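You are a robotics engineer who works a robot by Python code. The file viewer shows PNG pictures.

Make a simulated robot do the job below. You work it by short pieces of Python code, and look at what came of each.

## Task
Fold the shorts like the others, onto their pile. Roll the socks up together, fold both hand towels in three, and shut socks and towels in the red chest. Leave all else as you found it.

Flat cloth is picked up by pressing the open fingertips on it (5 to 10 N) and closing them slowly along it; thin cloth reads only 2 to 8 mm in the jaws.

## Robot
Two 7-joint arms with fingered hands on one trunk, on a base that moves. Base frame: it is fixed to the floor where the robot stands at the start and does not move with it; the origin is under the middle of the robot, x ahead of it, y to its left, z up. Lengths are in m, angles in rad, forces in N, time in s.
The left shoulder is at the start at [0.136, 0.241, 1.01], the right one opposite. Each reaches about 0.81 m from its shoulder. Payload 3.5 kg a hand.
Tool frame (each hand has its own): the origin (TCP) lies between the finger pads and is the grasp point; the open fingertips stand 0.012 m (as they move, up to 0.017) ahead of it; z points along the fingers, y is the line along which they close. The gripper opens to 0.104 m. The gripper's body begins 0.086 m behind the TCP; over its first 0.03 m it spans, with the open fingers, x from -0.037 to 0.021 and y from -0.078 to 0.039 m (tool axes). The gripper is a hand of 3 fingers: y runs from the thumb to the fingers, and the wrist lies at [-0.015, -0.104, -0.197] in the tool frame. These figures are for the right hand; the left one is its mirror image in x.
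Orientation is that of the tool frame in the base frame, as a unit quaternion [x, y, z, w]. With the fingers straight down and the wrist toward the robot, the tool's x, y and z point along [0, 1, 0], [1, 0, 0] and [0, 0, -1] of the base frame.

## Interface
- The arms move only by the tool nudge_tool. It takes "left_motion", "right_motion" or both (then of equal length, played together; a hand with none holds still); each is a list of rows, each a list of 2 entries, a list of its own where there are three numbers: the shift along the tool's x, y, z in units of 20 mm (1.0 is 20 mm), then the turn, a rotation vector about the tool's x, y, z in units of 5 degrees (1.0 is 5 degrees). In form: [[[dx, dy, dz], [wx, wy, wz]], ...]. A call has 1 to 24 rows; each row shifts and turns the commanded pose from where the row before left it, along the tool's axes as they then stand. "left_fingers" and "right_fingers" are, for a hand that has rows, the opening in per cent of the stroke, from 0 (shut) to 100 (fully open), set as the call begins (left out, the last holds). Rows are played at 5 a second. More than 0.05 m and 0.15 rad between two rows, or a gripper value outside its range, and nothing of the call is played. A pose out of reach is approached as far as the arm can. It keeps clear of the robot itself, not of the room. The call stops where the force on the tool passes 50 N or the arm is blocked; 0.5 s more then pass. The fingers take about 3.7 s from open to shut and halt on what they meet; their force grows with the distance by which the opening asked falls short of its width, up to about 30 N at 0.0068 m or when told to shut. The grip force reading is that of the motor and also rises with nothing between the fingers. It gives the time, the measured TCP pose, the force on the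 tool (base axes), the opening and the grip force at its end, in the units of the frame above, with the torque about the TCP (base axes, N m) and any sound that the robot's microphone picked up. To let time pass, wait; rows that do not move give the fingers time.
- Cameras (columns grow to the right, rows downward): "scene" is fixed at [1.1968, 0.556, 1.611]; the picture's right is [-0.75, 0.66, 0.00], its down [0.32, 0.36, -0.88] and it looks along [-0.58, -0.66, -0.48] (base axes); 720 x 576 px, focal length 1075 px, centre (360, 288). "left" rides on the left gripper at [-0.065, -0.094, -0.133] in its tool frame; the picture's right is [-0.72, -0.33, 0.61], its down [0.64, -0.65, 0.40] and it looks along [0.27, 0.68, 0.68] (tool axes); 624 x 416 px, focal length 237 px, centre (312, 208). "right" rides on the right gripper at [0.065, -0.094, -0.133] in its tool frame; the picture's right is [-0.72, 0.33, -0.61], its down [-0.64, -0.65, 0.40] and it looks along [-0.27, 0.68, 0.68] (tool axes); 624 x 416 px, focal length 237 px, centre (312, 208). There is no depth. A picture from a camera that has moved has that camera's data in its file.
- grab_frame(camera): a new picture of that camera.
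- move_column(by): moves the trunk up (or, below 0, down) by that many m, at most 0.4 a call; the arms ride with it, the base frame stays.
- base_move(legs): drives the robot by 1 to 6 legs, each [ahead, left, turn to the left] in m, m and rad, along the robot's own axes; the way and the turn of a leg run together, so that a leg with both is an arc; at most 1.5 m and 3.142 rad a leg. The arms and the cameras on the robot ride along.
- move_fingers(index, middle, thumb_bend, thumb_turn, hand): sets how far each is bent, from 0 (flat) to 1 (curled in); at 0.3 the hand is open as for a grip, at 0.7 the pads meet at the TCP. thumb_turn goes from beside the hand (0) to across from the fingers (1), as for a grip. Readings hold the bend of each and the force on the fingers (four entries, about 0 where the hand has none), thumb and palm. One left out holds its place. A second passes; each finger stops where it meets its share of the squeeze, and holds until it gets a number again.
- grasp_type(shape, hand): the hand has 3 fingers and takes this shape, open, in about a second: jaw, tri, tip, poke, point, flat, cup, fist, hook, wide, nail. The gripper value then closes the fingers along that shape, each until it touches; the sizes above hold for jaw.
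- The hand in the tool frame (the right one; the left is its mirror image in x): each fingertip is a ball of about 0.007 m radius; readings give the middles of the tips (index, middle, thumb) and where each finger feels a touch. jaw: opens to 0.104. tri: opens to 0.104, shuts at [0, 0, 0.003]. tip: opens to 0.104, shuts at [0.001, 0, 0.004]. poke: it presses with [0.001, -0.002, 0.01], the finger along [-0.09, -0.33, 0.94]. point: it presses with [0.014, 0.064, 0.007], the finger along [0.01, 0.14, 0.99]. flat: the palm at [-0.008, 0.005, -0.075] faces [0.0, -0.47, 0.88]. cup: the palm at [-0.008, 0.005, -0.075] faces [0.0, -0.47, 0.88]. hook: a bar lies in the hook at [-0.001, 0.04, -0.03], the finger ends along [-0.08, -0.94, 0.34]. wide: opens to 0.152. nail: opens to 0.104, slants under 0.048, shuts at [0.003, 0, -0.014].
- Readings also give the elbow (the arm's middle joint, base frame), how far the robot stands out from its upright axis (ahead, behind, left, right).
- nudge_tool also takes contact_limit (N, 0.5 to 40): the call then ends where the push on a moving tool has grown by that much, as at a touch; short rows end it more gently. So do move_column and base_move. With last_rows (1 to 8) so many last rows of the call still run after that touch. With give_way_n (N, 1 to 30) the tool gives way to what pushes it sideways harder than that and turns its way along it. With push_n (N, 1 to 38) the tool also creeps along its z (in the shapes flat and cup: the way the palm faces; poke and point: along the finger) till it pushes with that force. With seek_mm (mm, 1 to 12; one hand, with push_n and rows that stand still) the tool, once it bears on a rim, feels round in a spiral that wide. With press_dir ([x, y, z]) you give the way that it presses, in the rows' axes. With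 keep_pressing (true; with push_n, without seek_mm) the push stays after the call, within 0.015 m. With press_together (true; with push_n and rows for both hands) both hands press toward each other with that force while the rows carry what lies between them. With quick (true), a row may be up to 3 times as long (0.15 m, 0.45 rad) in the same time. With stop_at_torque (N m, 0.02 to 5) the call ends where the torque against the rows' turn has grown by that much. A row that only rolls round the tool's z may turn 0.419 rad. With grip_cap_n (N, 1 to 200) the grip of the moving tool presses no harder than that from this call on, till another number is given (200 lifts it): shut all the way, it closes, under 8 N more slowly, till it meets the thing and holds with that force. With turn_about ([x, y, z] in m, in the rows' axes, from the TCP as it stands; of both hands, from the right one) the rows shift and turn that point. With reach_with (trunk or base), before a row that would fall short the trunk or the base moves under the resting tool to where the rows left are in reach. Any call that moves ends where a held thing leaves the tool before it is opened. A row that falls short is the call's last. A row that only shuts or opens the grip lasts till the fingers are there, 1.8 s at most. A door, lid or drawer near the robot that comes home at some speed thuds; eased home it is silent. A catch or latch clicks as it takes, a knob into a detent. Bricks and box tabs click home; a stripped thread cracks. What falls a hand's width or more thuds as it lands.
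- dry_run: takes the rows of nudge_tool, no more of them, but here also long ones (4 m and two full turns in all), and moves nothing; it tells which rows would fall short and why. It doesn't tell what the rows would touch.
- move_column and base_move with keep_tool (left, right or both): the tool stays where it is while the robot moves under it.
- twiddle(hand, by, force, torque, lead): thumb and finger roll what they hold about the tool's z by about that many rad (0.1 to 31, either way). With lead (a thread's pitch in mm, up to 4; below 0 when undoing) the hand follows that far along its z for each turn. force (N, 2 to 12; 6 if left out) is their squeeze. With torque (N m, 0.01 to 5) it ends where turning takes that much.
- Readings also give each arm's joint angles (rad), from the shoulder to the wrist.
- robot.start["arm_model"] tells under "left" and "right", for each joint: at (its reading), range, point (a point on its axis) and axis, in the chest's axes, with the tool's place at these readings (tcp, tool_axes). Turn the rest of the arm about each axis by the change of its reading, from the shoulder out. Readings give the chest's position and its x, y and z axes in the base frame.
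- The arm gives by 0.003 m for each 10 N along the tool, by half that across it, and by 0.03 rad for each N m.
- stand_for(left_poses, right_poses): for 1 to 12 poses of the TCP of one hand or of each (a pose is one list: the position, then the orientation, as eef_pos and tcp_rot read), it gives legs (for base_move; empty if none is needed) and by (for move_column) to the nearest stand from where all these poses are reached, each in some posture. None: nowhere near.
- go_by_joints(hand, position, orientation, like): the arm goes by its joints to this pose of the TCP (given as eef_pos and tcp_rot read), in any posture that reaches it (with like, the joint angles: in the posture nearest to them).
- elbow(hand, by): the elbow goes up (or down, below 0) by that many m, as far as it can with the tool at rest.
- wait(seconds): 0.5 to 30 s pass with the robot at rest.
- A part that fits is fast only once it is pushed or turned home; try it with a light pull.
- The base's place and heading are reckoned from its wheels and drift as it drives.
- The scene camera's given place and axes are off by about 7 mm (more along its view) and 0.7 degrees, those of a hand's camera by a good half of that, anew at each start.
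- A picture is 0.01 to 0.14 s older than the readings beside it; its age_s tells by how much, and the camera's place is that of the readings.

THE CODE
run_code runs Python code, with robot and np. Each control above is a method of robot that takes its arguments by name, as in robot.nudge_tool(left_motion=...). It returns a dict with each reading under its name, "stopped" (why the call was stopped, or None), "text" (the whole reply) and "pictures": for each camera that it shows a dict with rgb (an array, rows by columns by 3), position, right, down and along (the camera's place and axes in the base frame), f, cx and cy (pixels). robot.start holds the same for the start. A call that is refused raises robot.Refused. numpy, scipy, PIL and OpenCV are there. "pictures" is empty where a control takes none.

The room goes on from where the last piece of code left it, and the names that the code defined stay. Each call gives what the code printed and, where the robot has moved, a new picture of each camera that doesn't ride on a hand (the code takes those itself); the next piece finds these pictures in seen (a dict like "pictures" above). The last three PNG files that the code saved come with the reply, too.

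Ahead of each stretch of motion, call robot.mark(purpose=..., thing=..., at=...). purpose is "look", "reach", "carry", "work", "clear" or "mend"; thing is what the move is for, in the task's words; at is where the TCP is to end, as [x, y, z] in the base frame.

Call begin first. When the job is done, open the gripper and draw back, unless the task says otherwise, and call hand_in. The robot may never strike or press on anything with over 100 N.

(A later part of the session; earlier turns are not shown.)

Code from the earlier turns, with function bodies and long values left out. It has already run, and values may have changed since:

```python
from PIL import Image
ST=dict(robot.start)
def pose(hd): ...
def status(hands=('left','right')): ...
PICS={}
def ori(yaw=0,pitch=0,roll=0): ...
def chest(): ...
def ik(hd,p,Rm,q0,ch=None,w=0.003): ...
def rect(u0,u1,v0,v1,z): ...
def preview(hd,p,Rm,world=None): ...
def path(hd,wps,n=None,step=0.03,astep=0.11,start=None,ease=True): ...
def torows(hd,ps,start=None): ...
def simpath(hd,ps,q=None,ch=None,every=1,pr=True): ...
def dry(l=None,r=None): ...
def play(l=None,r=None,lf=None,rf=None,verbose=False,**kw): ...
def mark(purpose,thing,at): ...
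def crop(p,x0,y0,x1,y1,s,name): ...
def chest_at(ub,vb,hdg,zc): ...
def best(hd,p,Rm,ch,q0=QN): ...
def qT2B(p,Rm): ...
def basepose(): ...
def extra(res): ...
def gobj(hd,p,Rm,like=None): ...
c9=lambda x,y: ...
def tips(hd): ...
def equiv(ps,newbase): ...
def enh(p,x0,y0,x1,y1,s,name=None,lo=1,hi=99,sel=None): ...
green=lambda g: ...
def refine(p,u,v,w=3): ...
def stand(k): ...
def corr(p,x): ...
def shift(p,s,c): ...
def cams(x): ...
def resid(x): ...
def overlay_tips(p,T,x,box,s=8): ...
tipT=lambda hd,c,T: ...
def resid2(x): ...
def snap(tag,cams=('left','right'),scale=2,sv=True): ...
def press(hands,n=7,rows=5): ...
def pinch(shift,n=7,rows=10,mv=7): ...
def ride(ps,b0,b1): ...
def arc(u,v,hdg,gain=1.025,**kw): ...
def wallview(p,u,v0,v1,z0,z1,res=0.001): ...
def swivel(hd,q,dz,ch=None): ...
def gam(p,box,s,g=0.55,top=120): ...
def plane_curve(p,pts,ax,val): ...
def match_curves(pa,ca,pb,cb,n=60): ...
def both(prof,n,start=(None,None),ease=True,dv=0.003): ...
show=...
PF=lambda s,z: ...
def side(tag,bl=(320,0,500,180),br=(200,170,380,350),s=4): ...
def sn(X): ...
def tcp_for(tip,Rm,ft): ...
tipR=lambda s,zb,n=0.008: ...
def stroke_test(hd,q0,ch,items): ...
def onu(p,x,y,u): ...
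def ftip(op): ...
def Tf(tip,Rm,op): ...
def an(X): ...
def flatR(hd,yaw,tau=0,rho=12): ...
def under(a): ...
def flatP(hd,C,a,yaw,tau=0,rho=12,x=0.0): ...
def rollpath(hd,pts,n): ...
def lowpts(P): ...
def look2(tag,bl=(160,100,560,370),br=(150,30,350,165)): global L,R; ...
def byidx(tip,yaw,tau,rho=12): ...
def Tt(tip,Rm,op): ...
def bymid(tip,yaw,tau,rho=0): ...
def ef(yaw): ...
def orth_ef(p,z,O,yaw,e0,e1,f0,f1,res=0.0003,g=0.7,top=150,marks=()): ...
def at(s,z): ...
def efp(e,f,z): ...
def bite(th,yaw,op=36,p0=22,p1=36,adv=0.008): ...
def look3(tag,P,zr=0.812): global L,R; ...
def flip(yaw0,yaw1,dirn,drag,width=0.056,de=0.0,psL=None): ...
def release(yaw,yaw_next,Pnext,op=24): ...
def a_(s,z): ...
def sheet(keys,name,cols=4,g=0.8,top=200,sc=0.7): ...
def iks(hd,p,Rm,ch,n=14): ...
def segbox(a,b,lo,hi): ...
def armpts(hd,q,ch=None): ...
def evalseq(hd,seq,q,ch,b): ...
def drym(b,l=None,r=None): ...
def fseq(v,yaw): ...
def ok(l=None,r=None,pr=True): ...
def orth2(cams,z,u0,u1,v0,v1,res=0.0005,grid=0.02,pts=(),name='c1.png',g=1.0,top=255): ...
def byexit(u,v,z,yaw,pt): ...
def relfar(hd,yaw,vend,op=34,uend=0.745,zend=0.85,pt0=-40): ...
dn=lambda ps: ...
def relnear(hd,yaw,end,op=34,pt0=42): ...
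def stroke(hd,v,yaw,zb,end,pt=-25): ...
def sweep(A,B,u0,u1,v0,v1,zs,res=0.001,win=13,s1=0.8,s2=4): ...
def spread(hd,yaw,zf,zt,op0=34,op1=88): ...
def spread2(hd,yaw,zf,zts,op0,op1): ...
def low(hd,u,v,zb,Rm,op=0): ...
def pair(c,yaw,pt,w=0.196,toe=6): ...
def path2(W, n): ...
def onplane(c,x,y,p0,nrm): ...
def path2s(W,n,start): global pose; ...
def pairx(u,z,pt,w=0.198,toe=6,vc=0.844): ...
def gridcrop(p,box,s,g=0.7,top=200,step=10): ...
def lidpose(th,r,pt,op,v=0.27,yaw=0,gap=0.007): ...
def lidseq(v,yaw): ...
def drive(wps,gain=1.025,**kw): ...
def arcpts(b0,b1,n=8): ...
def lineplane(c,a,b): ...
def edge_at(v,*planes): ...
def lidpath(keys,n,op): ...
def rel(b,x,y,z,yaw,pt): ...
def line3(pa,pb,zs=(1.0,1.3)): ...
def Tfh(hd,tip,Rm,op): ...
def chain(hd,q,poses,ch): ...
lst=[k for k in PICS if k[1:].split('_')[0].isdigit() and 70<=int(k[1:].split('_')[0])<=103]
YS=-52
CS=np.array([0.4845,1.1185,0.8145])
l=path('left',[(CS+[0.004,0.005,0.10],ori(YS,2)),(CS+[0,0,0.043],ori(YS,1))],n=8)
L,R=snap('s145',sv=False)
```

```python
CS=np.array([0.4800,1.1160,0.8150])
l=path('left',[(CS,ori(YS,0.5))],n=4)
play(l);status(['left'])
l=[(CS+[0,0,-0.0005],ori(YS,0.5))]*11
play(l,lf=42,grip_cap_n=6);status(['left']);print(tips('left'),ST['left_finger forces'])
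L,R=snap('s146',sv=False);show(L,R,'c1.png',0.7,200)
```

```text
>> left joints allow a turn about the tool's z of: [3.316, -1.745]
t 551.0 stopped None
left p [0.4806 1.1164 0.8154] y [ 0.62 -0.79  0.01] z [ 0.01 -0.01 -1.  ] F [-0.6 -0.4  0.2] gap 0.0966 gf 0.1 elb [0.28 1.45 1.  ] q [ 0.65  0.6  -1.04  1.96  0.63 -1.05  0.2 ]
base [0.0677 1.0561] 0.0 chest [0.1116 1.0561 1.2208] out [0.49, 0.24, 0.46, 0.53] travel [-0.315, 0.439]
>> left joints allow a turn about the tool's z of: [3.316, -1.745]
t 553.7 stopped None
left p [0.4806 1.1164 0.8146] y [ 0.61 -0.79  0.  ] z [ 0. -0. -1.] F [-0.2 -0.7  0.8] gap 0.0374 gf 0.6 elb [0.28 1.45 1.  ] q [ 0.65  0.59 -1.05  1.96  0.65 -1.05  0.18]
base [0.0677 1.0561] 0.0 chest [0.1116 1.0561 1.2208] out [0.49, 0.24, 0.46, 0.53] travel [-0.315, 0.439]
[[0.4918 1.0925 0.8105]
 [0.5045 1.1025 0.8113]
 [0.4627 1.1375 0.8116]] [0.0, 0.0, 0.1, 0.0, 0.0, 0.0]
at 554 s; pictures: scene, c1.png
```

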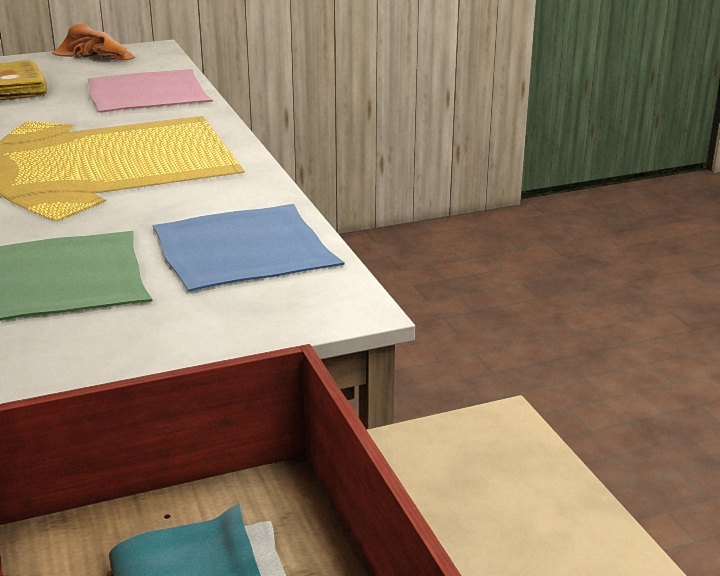

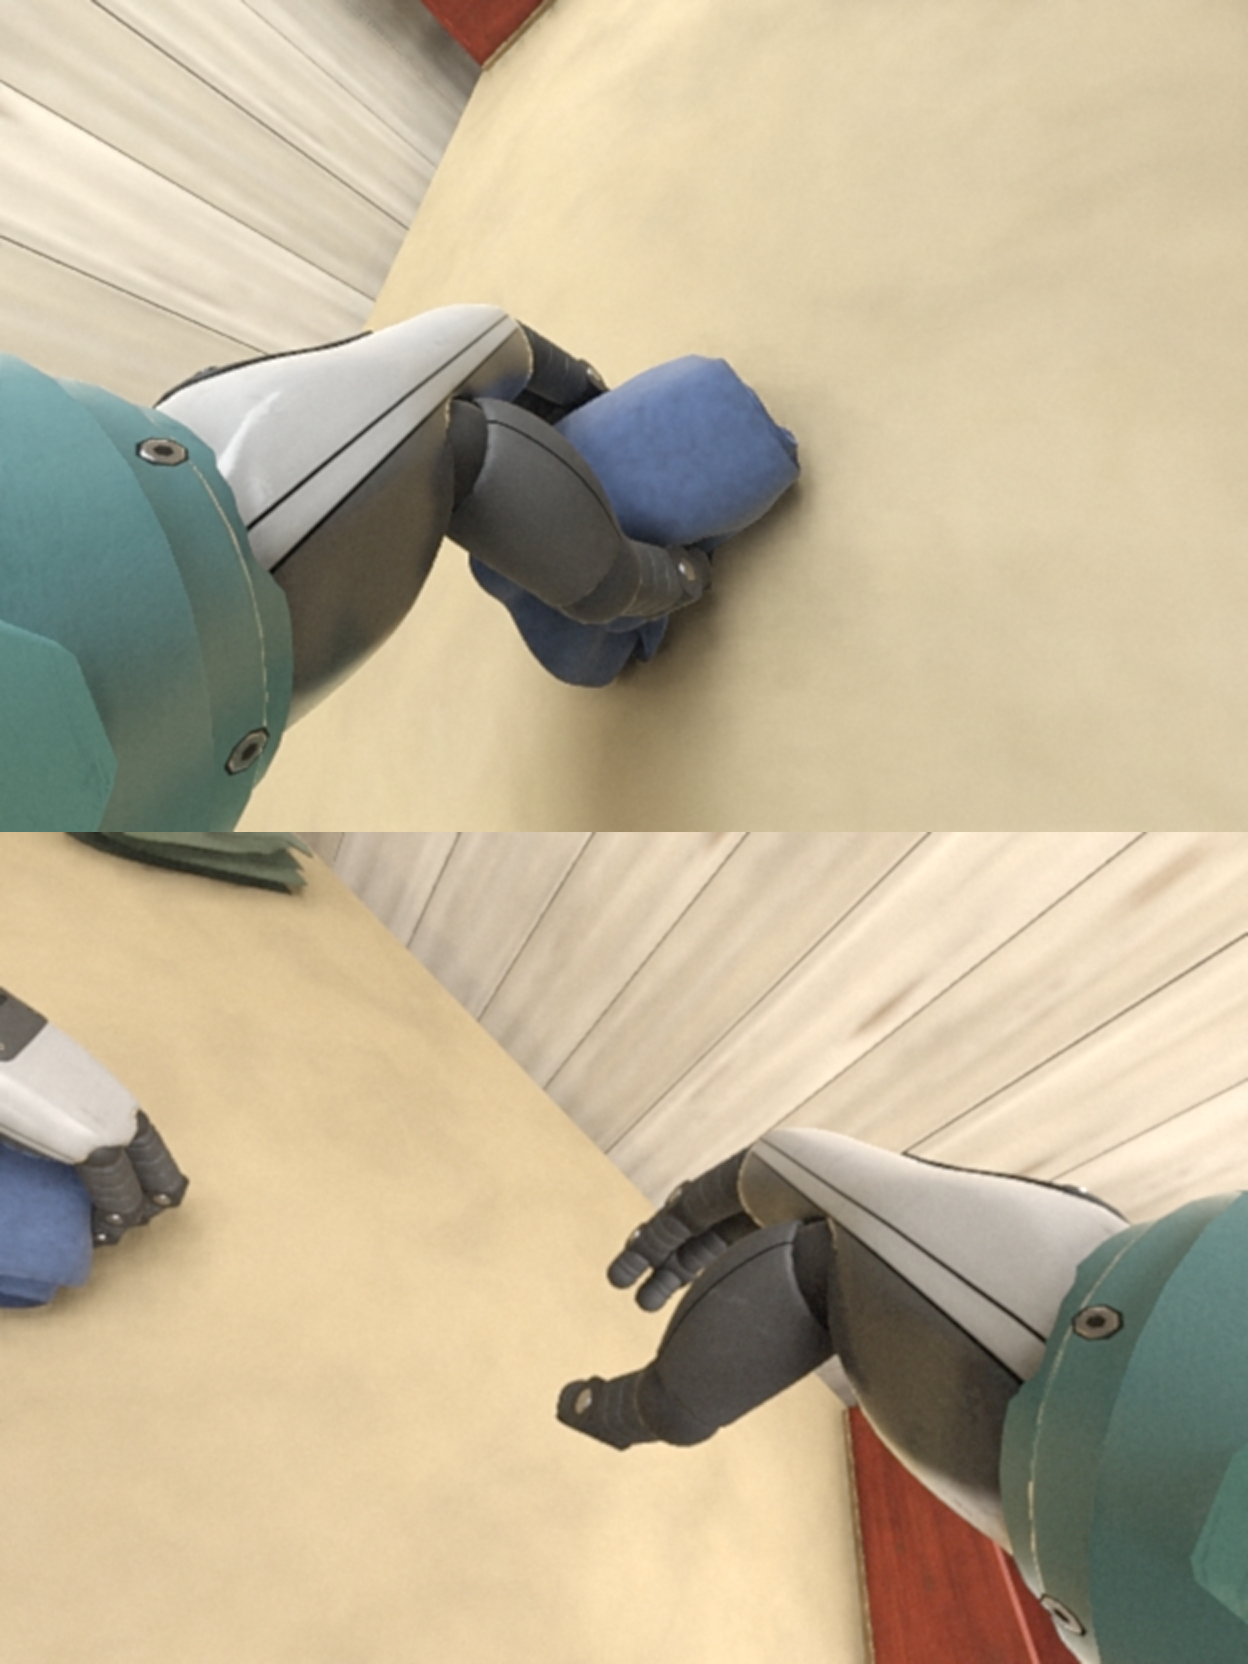

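```python
p0,R0_=pose('left')
l=[(p0,R0_)]*4+path('left',[(p0+[0,0,0.06],ori(YS,2))],n=6)
mark('carry','socks',l[-1][0])
play(l,lf=24);status(['left']);print(tips('left'),ST['left_finger forces'])
L,R=snap('s147',sv=False);show(L,R,'c1.png',0.7,200)
```

```text
>> left joints allow a turn about the tool's z of: [3.491, -1.571]
t 556.8 stopped None
left p [0.48   1.115  0.8743] y [ 0.62 -0.79  0.04] z [ 0.02 -0.03 -1.  ] F [-0.8 -0.8 -0.6] gap 0.0218 gf 0.4 elb [0.29 1.45 1.01] q [ 0.71  0.62 -0.99  2.1   0.7  -1.17  0.25]
base [0.0677 1.0561] 0.0 chest [0.1117 1.0562 1.2208] out [0.49, 0.24, 0.47, 0.53] travel [-0.315, 0.439]
[[0.4863 1.0978 0.8705]
 [0.499  1.1086 0.8706]
 [0.4672 1.1316 0.8704]] [0.1, 0.1, 0.1, 0.0, 0.0, 0.0]
at 557 s; pictures: scene, c1.png
```

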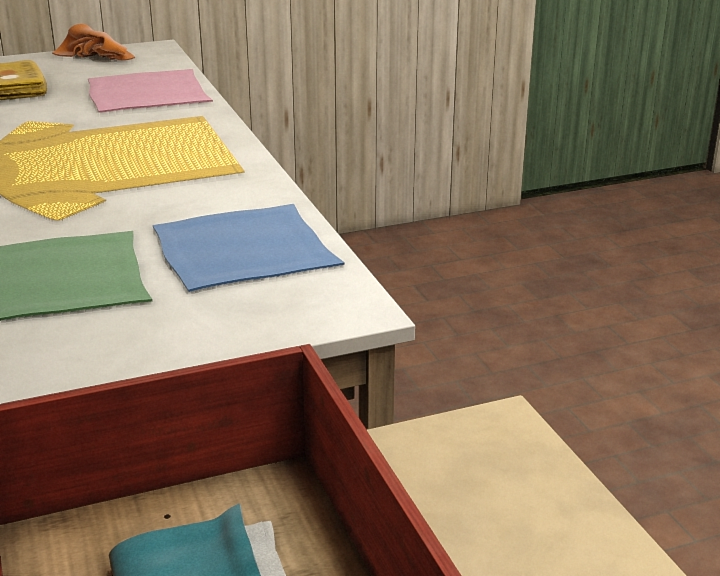

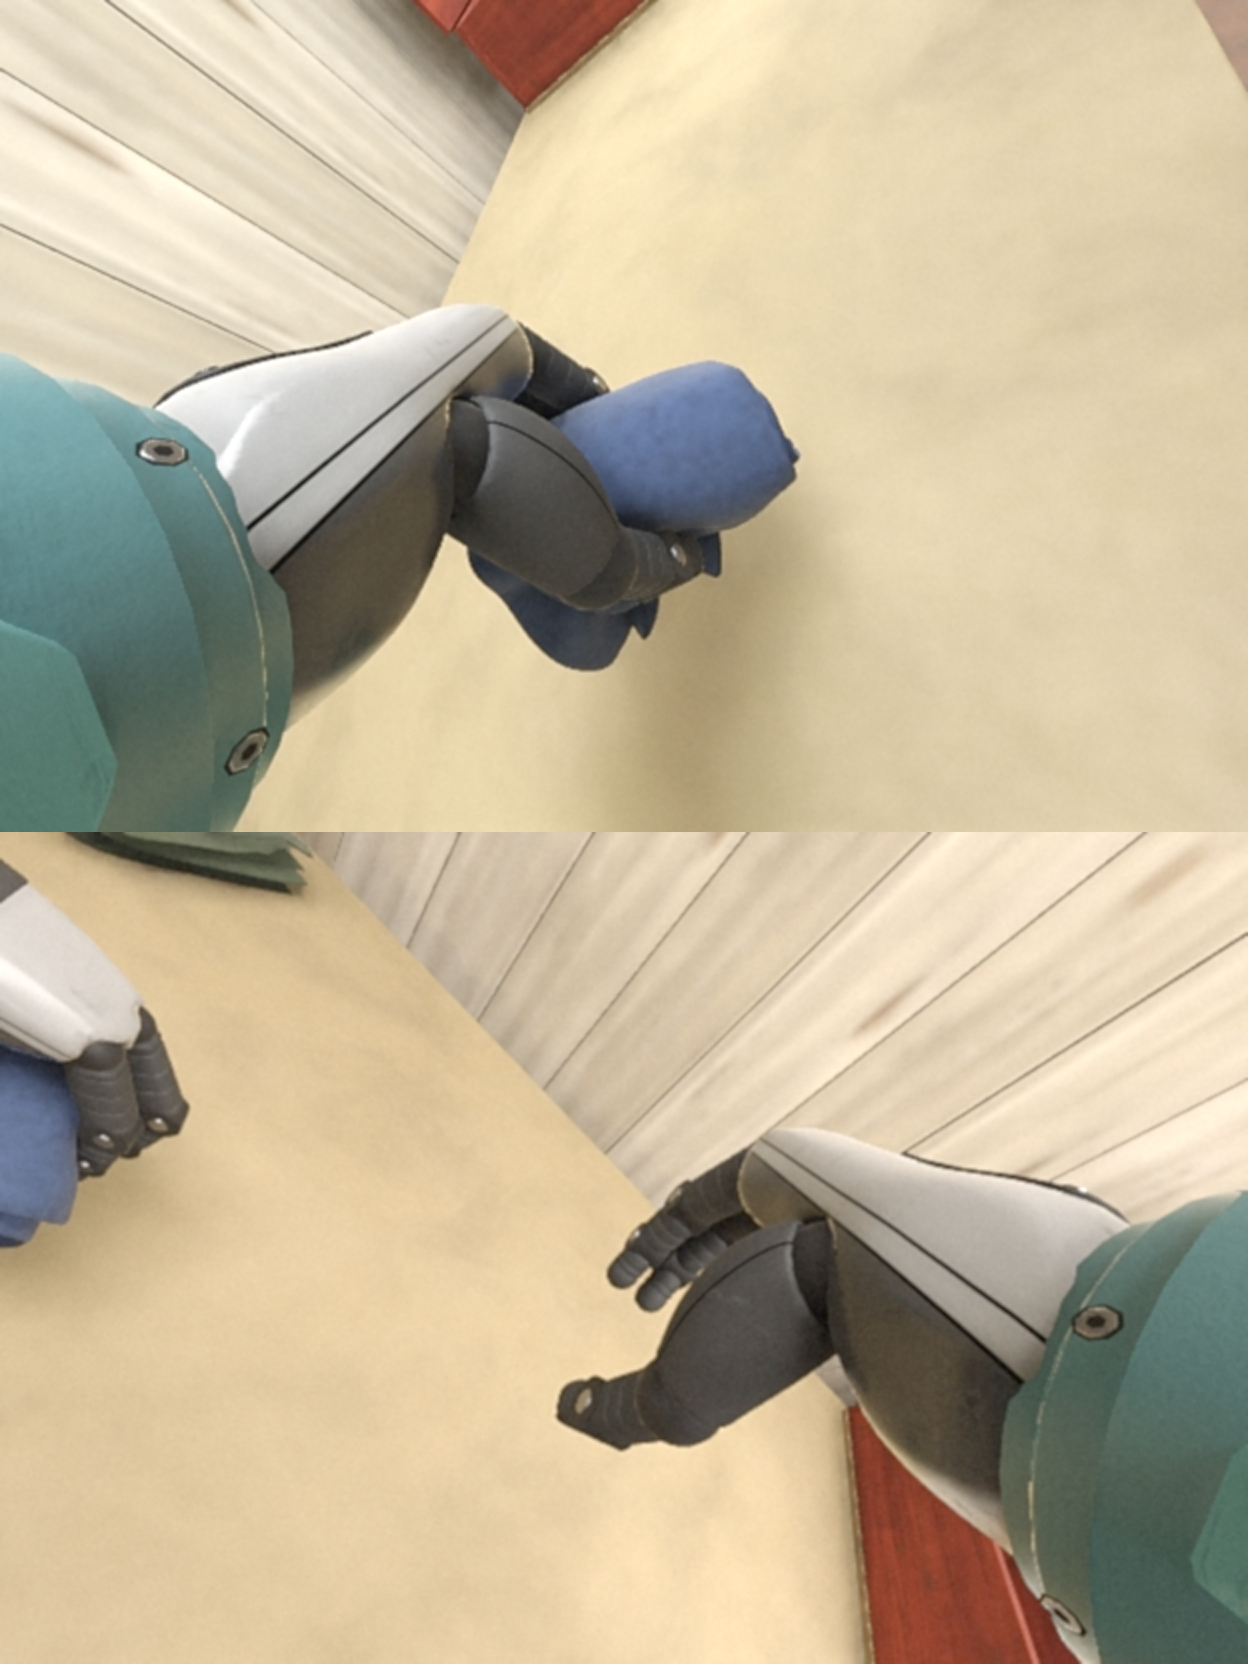

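```python
b0=basepose();BL=(0.1055,0.218,-38.7)
Pc=rel(b0,0.47,0.20,1.07,-38,6)
l=path('left',[(pose('left')[0]+[0.015,0.03,0.09],None),Pc],n=10)
qc,w,ez=simpath('left',l,pr=False);print(qc.round(2),w,ez)
st=ride(Pc,b0,BL);print(st[0])
for zc in (1.22,1.32):
    ch=chest_at(*BL,zc);s2=(st[0]+[0,0,zc-1.22],st[1])
    ps=path('left',[((0.76,0.17,1.02),ori(-80,5)),((0.812,0.20,0.91),ori(-82,3)),((0.812,0.165,0.858),ori(-82,1))],n=14,start=s2)
    q=qc
    for p,Rm in ps[::3]+[ps[-1]]:
        q,e,el=ik('left',p,Rm,q,ch);A=armpts('left',q,ch);print(zc,p.round(3),q.round(2),round(e,4),el.round(2),A[5].round(2))
for b in arcpts(b0,BL,6): print(np.round(b,3),ride(Pc,b0,b)[0].round(3),ride(pose('right'),b0,b)[0].round(3))
```

```text
[ 1.    0.94 -0.58  2.16  1.22 -1.39  0.29] 7.281151867564962e-06 1.0182033027891582
[0.5974 0.0802 1.07  ]
1.22 [0.609 0.087 1.07 ] [ 0.99  0.96 -0.56  2.12  1.25 -1.38  0.23] 0.0 [0.58 0.45 1.12] [0.6  0.21 1.26]
1.22 [0.692 0.132 1.055] [ 0.92  1.05 -0.47  1.85  1.41 -1.3  -0.14] 0.0 [0.57 0.48 1.12] [0.68 0.26 1.24]
1.22 [0.759 0.169 1.021] [ 0.9   1.03 -0.45  1.55  1.5  -1.29 -0.49] 0.0 [0.57 0.48 1.12] [0.75 0.29 1.21]
1.22 [0.806 0.197 0.942] [ 0.88  0.94 -0.47  1.21  1.52 -1.24 -0.83] 0.0001 [0.57 0.46 1.1 ] [0.8  0.31 1.13]
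1.22 [0.812 0.174 0.867] [ 0.89  0.79 -0.54  0.99  1.45 -1.16 -0.96] 0.0 [0.57 0.42 1.08] [0.81 0.28 1.06]
1.22 [0.812 0.165 0.858] [ 0.91  0.76 -0.55  0.95  1.43 -1.14 -0.97] 0.0 [0.57 0.41 1.07] [0.81 0.27 1.05]
1.32 [0.608 0.086 1.164] [ 0.95  0.89 -0.64  1.97  1.22 -1.35  0.15] 0.0 [0.55 0.45 1.22] [0.59 0.21 1.35]
1.32 [0.681 0.126 1.111] [ 0.82  0.96 -0.59  1.72  1.34 -1.2  -0.2 ] 0.0 [0.54 0.48 1.21] [0.67 0.25 1.3 ]
1.32 [0.747 0.162 1.039] [ 0.76  0.91 -0.56  1.36  1.44 -1.12 -0.61] 0.0001 [0.54 0.47 1.19] [0.74 0.28 1.23]
1.32 [0.802 0.194 0.95 ] [ 0.86  0.72 -0.55  0.76  1.51 -1.12 -1.13] 0.0002 [0.54 0.42 1.18] [0.8  0.31 1.14]
1.32 [0.812 0.175 0.868] [ 0.99  0.48 -0.55  0.2   1.5  -0.97 -1.49] 0.0162 [0.54 0.34 1.19] [0.79 0.29 1.07]
1.32 [0.812 0.165 0.858] [ 0.99  0.45 -0.56  0.2   1.5  -0.93 -1.49] 0.0209 [0.54 0.33 1.18] [0.78 0.28 1.06]
[0.068 1.056 0.005] [0.538 1.256 1.07 ] [0.498 0.878 1.028]
[ 0.113  0.921 -6.446] [0.603 1.067 1.07 ] [0.521 0.695 1.028]
[  0.144   0.782 -12.897] [0.646 0.872 1.07 ] [0.523 0.512 1.028]
[  0.158   0.64  -19.348] [0.668 0.673 1.07 ] [0.505 0.329 1.028]
[  0.156   0.498 -25.798] [0.667 0.473 1.07 ] [0.466 0.15  1.028]
[  0.139   0.356 -32.249] [0.643 0.275 1.07 ] [ 0.408 -0.024  1.028]
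[  0.106   0.218 -38.7  ] [0.597 0.08  1.07 ] [ 0.33  -0.191  1.028]
at 557 s; pictures: none, as the robot has not moved
```

```python
mark('carry','socks',st[0]);play(l);status(['left'])
L,R=snap('s148',sv=False)
mid=(0.04,0.55,0)
print([np.round(b,3) for b in arcpts(mid,BL,4)])
drive([mid,BL],gain=1.01);status()
L,R=snap('s149',sv=False);show(L,R,'c1.png',0.7,200)
orth2([L,R],0.958,0.5,1.04,-0.14,0.42,res=0.0008,name='c2.png',g=0.8,top=200)
```

```text
>> left joints allow a turn about the tool's z of: [3.316, -2.443]
t 559.4 stopped None
left p [0.5374 1.2572 1.0702] y [ 0.79 -0.61  0.11] z [ 0.08 -0.07 -0.99] F [-0.7 -0.6  0.4] gap 0.0218 gf 0.0 elb [0.29 1.53 1.11] q [ 0.99  0.94 -0.57  2.17  1.22 -1.4   0.29]
base [0.0677 1.0561] 0.0 chest [0.1116 1.0561 1.2208] out [0.52, 0.24, 0.55, 0.53] travel [-0.315, 0.439]
[array([0.04, 0.55, 0.  ]), array([ 0.077,  0.472, -9.675]), array([  0.101,   0.39 , -19.35 ]), array([  0.111,   0.304, -29.025]), array([  0.106,   0.218, -38.7  ])]
legs [[-0.028 -0.511 -0.   ]
 [ 0.177 -0.3   -0.675]]
t 569.5 stopped None
left p [0.6098 0.0941 1.0698] y [ 0.25 -0.96  0.1 ] z [ 0.02 -0.1  -0.99] F [-1.3 -0.   0.5] gap 0.0214 gf 0.2 elb [0.59 0.46 1.11] q [ 0.99  0.93 -0.57  2.16  1.22 -1.4   0.29]
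right p [ 0.3454 -0.1805  1.0282] y [ 0.85 -0.5   0.17] z [ 0.15 -0.08 -0.99] F [-0.4  0.4  0.4] gap 0.0439 gf 0.1 elb [ 0.01 -0.28  1.09] q [ 0.94  0.89 -0.82  2.51  0.63 -1.66  1.07]
base [0.1197 0.2219] -0.659 chest [0.1501 0.1978 1.2208] out [0.52, 0.24, 0.55, 0.54] travel [-0.315, 0.439]
at 570 s; pictures: scene, c1.png, c2.png
```

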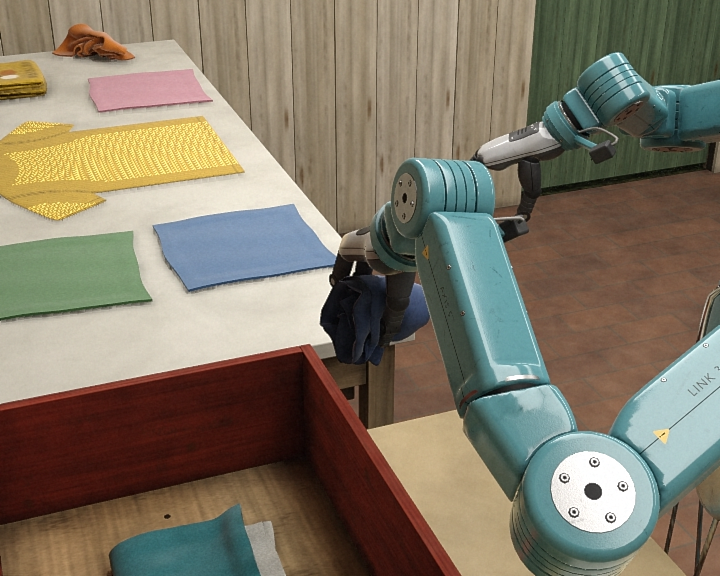

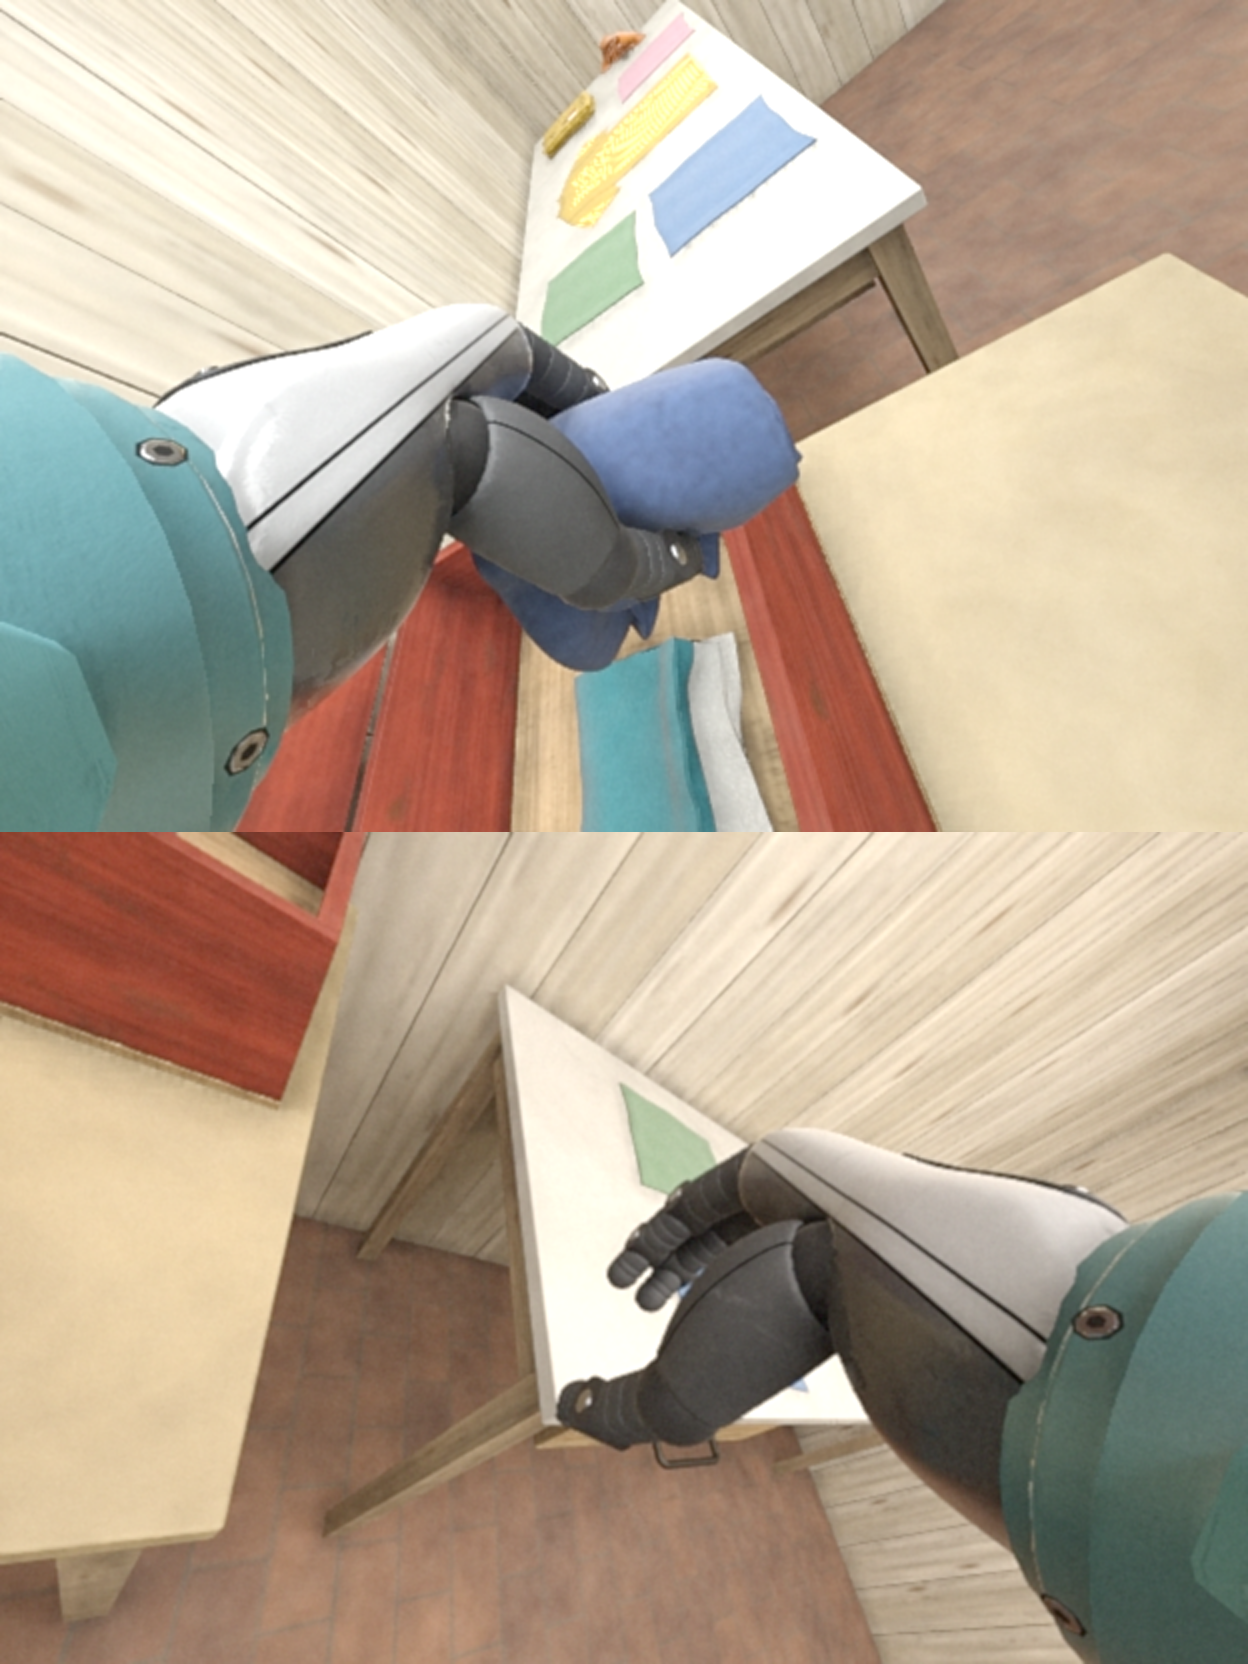

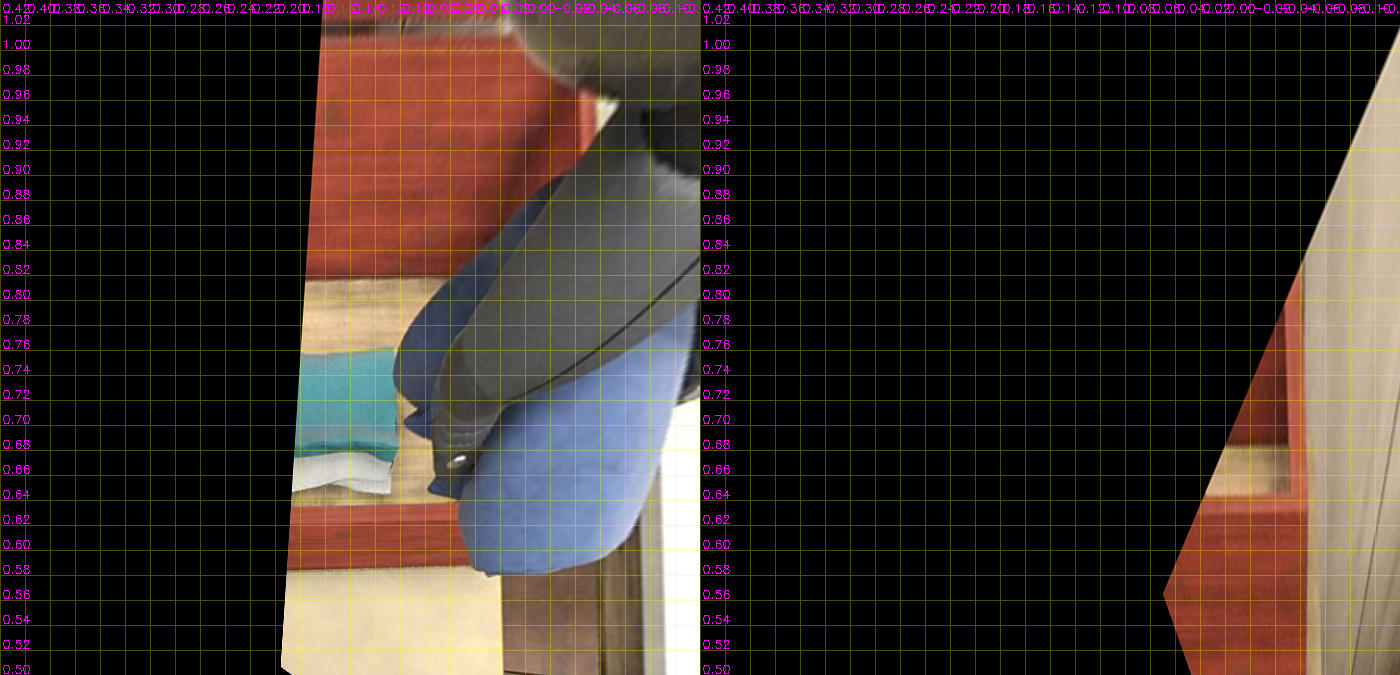

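```python
orth2([L],0.842,0.62,1.02,0.0,0.36,res=0.0005,name='c2.png',g=0.8,top=200)
S,=snap('s149',('scene',),sv=False);Image.fromarray(gam(S,(290,220,460,390),6,0.5,110)).save('c3.png')
orth2([R],0.958,0.6,0.8,-0.08,0.08,res=0.0003,name='c1.png',g=0.8,top=200)
```

```text
at 573 s; pictures: c2.png, c3.png, c1.png
```

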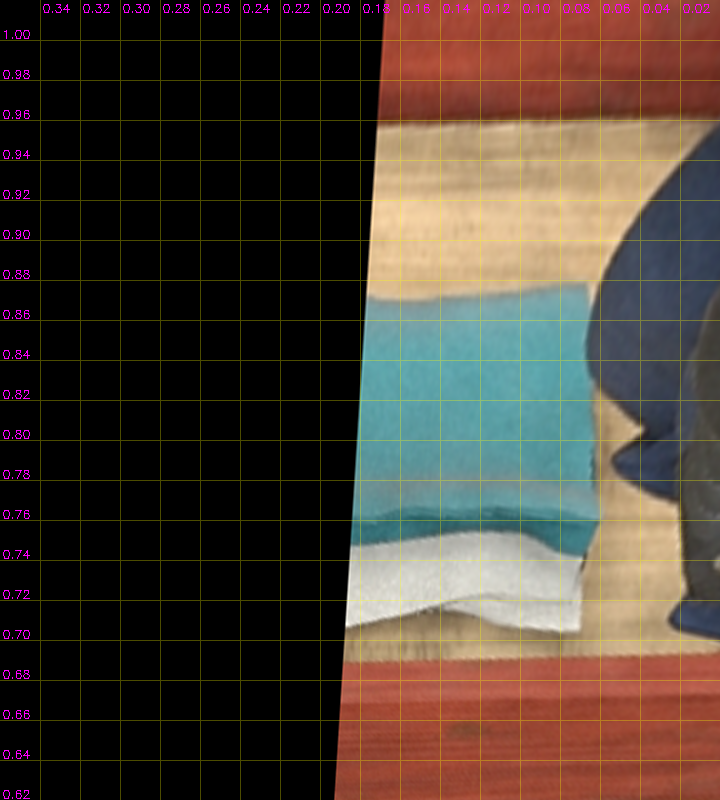

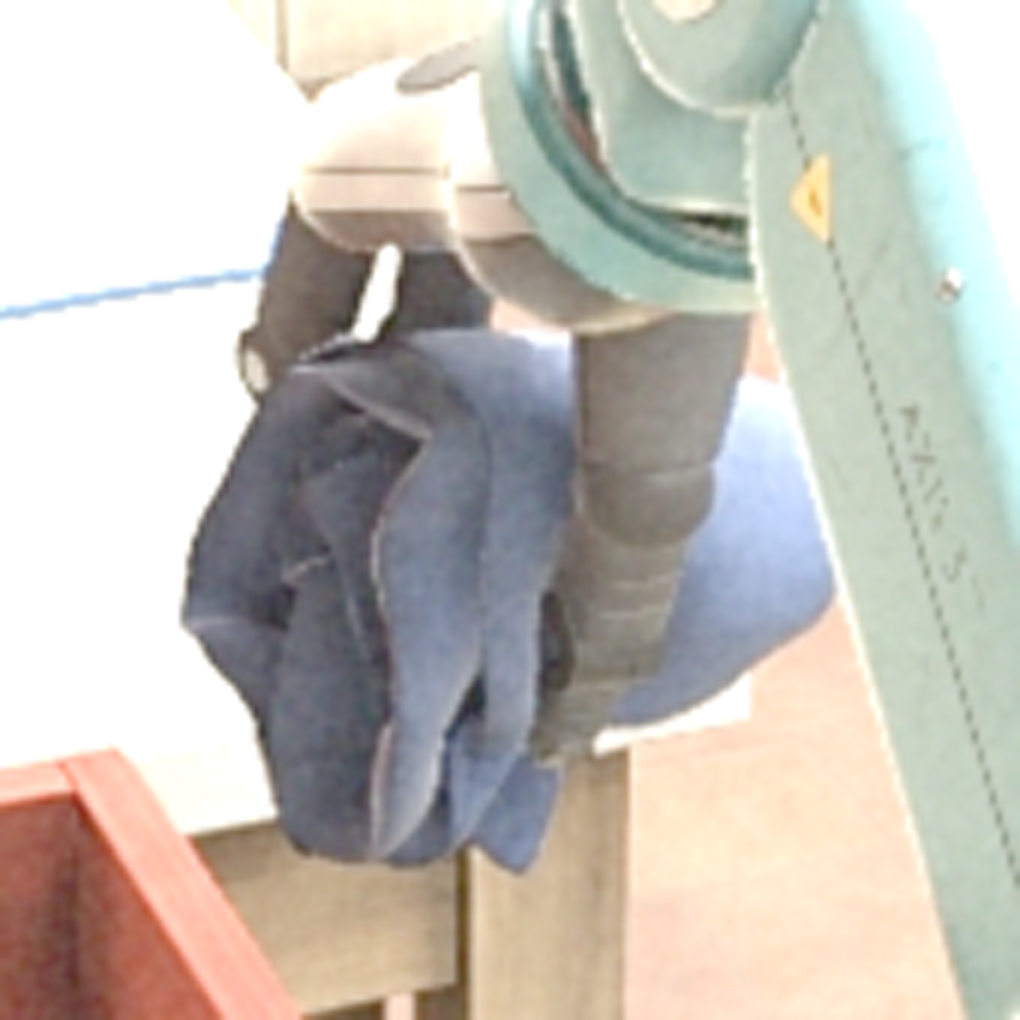

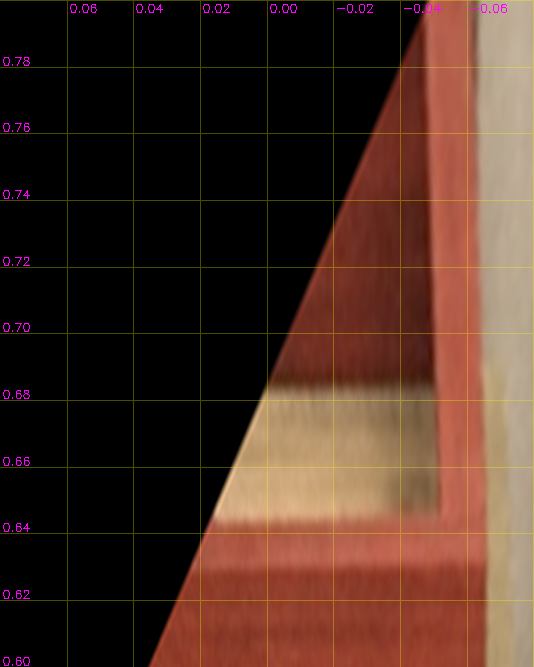

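```python
YP=-83
l=path('left',[((0.73,0.16,1.045),ori(-80,5)),((0.806,0.215,0.955),ori(YP,3)),((0.809,0.212,0.895),ori(YP,1.5)),((0.812,0.182,0.861),ori(YP,0.5))],n=19)
print(simpath('left',l,pr=False))
mark('carry','socks',l[-1][0]);play(l);status(['left'])
L,R=snap('s150',sv=False);Image.fromarray(gam(L,(0,0,624,416),2,0.7,200)).save('c1.png')
```

```text
(array([ 0.8772,  0.7888, -0.562 ,  1.0287,  1.4478, -1.1508, -0.9451]), np.float64(1.3544819171058678e-05), np.float64(1.073825031290016))
>> left joints allow a turn about the tool's z of: [0.349, -2.793]
t 577.6 stopped None
left p [0.8128 0.1827 0.8613] y [ 0.12 -0.99  0.01] z [ 0.   -0.01 -1.  ] F [-0.7  0.6 -0.4] gap 0.0214 gf 0.2 elb [0.57 0.43 1.07] q [ 0.87  0.79 -0.55  1.04  1.44 -1.15 -0.94]
base [0.1197 0.2215] -0.659 chest [0.1504 0.1981 1.2208] out [0.63, 0.24, 0.54, 0.53] travel [-0.315, 0.439]
at 578 s; pictures: scene, c1.png
```

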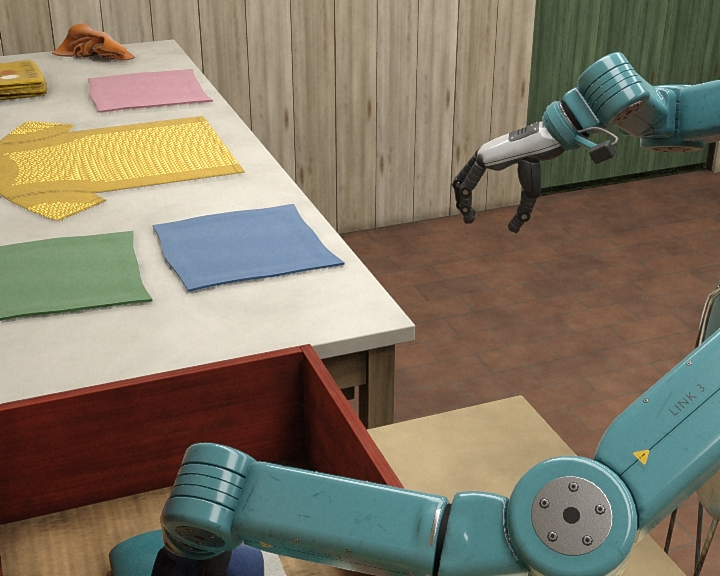

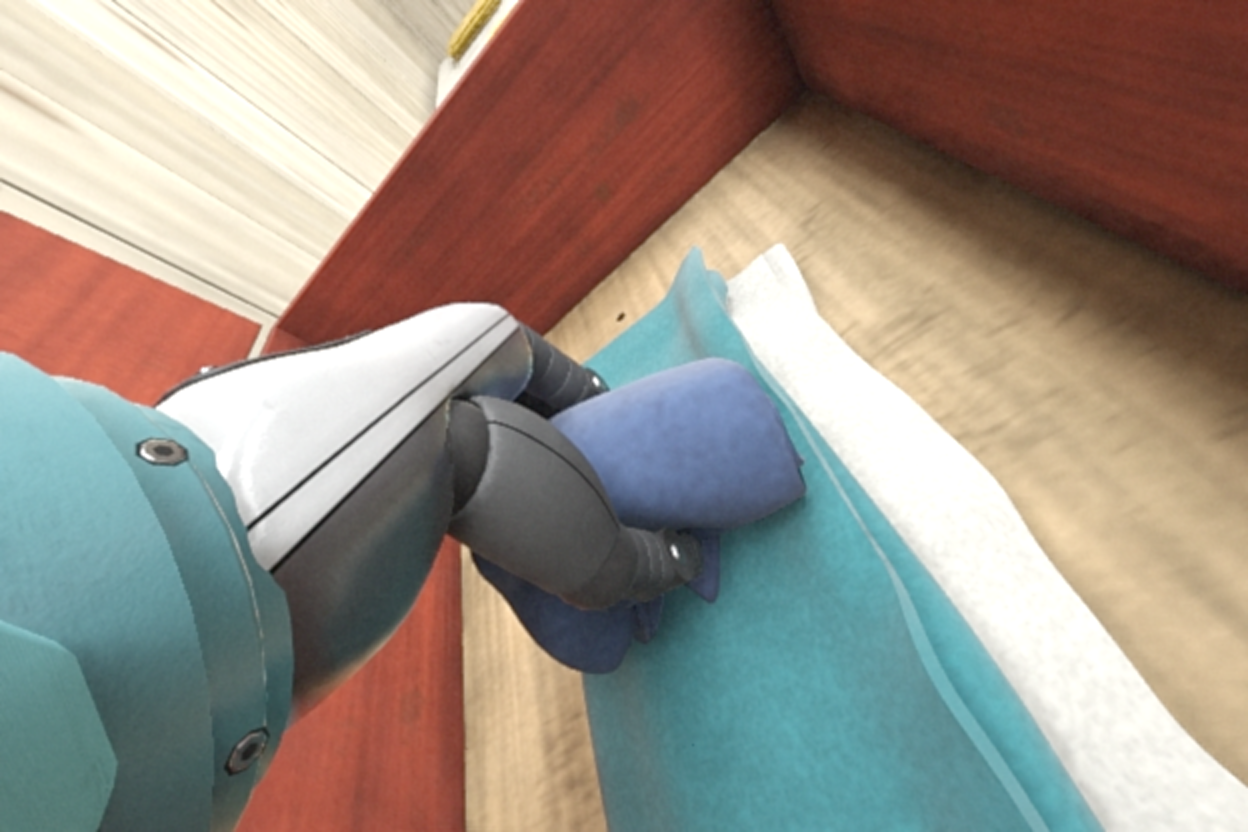

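```python
p0,R0_=pose('left');yv=R0_[:,1]*[1,1,0]
sh=[-0.0025,-0.005,-0.0075,-0.010,-0.0125,-0.014,-0.015,-0.015,-0.0145,-0.0135,-0.0125,-0.0115,-0.0105,-0.010]
l=[(p0+yv*s+[0,0,0.003*min(1,(k+1)/6)],R0_) for k,s in enumerate(sh)]
mark('clear','socks',l[-1][0]);play(l,lf=100,grip_cap_n=14);status(['left'])
L,=snap('s151',('left',),sv=False);Image.fromarray(gam(L,(0,0,624,416),2,0.7,200)).save('c1.png')
```

```text
>> left joints allow a turn about the tool's z of: [0.524, -2.967]
t 580.6 stopped None
left p [0.811  0.1936 0.8638] y [ 0.12 -0.99  0.01] z [ 0.   -0.01 -1.  ] F [-0.8  0.5 -0.4] gap 0.1017 gf 0.1 elb [0.57 0.44 1.07] q [ 0.84  0.82 -0.53  1.07  1.45 -1.16 -0.94]
base [0.1197 0.2215] -0.659 chest [0.1505 0.1982 1.2208] out [0.63, 0.24, 0.54, 0.53] travel [-0.315, 0.439]
at 581 s; pictures: scene, c1.png
```

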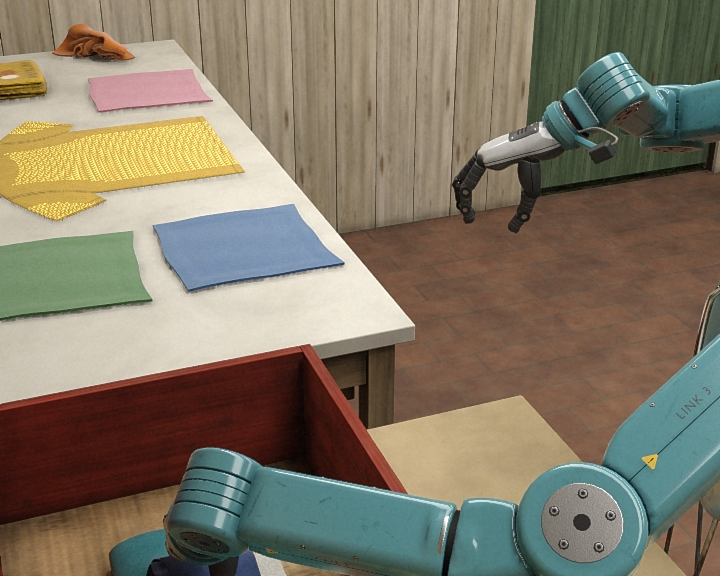

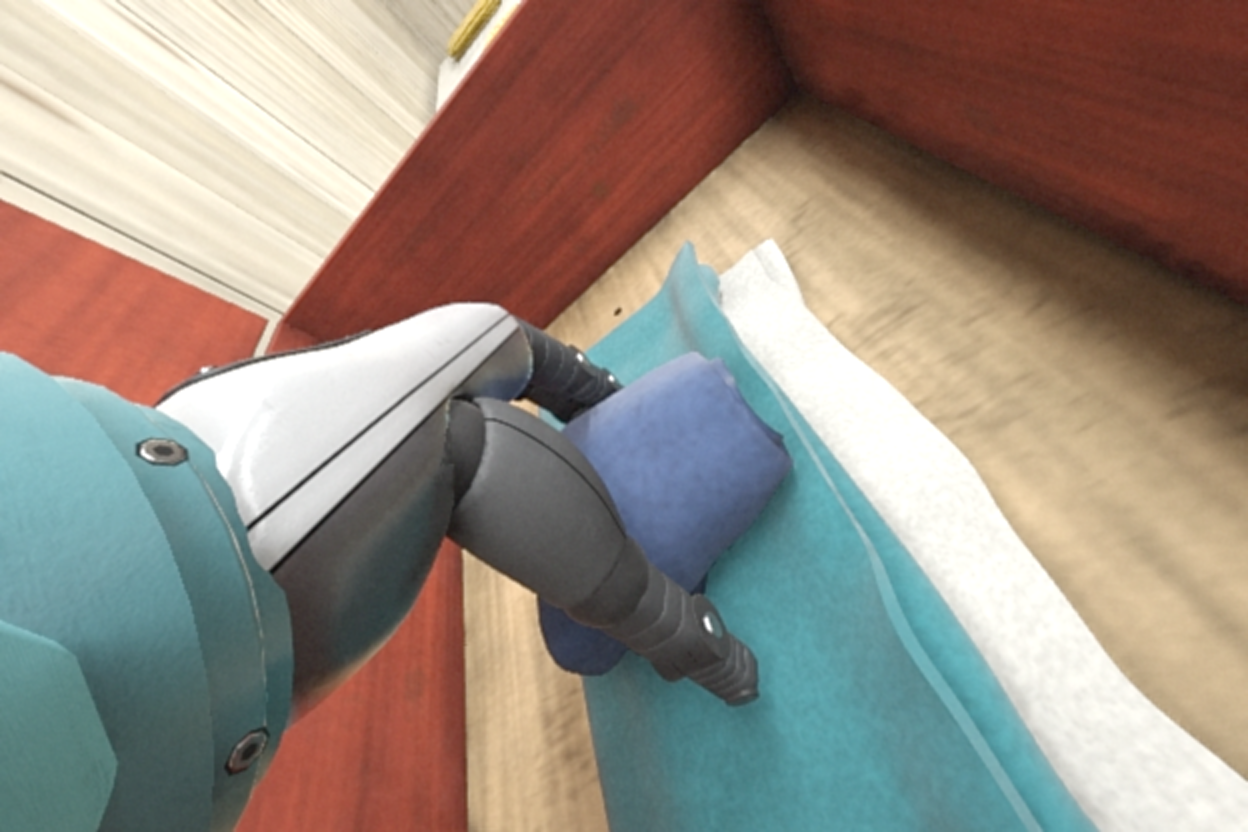

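```python
p0,R0_=pose('left')
l=path('left',[(p0+yv*0.008+[0,0,0.006],R0_),(p0+yv*0.009+[0,0,0.07],R0_),((0.82,0.21,1.02),ori(-60,6))],n=11)
print(simpath('left',l,pr=False))
mark('clear','socks',l[-1][0]);play(l);status(['left'])
L,=snap('s152',('left',),sv=False);Image.fromarray(gam(L,(0,0,624,416),2,0.7,200)).save('c1.png')
orth2([L],0.862,0.68,0.94,0.04,0.36,res=0.0004,name='c2.png',g=0.7,top=200)
```

```text
(array([ 0.8643,  1.0641, -0.4226,  1.5201,  1.3257, -1.1835, -0.2258]), np.float64(1.6420464825223578e-05), np.float64(1.0742653577507026))
>> left joints allow a turn about the tool's z of: [1.222, -2.967]
t 583.3 stopped None
left p [0.8207 0.2094 1.0201] y [ 0.5  -0.86  0.11] z [ 0.05 -0.09 -0.99] F [-1.4 -0.1 -0.4] gap 0.1017 gf 0.1 elb [0.57 0.5  1.12] q [ 0.88  1.08 -0.45  1.51  1.34 -1.17 -0.22]
base [0.1197 0.2215] -0.659 chest [0.1504 0.1981 1.2209] out [0.64, 0.24, 0.57, 0.53] travel [-0.315, 0.439]
at 583 s; pictures: scene, c1.png, c2.png
```

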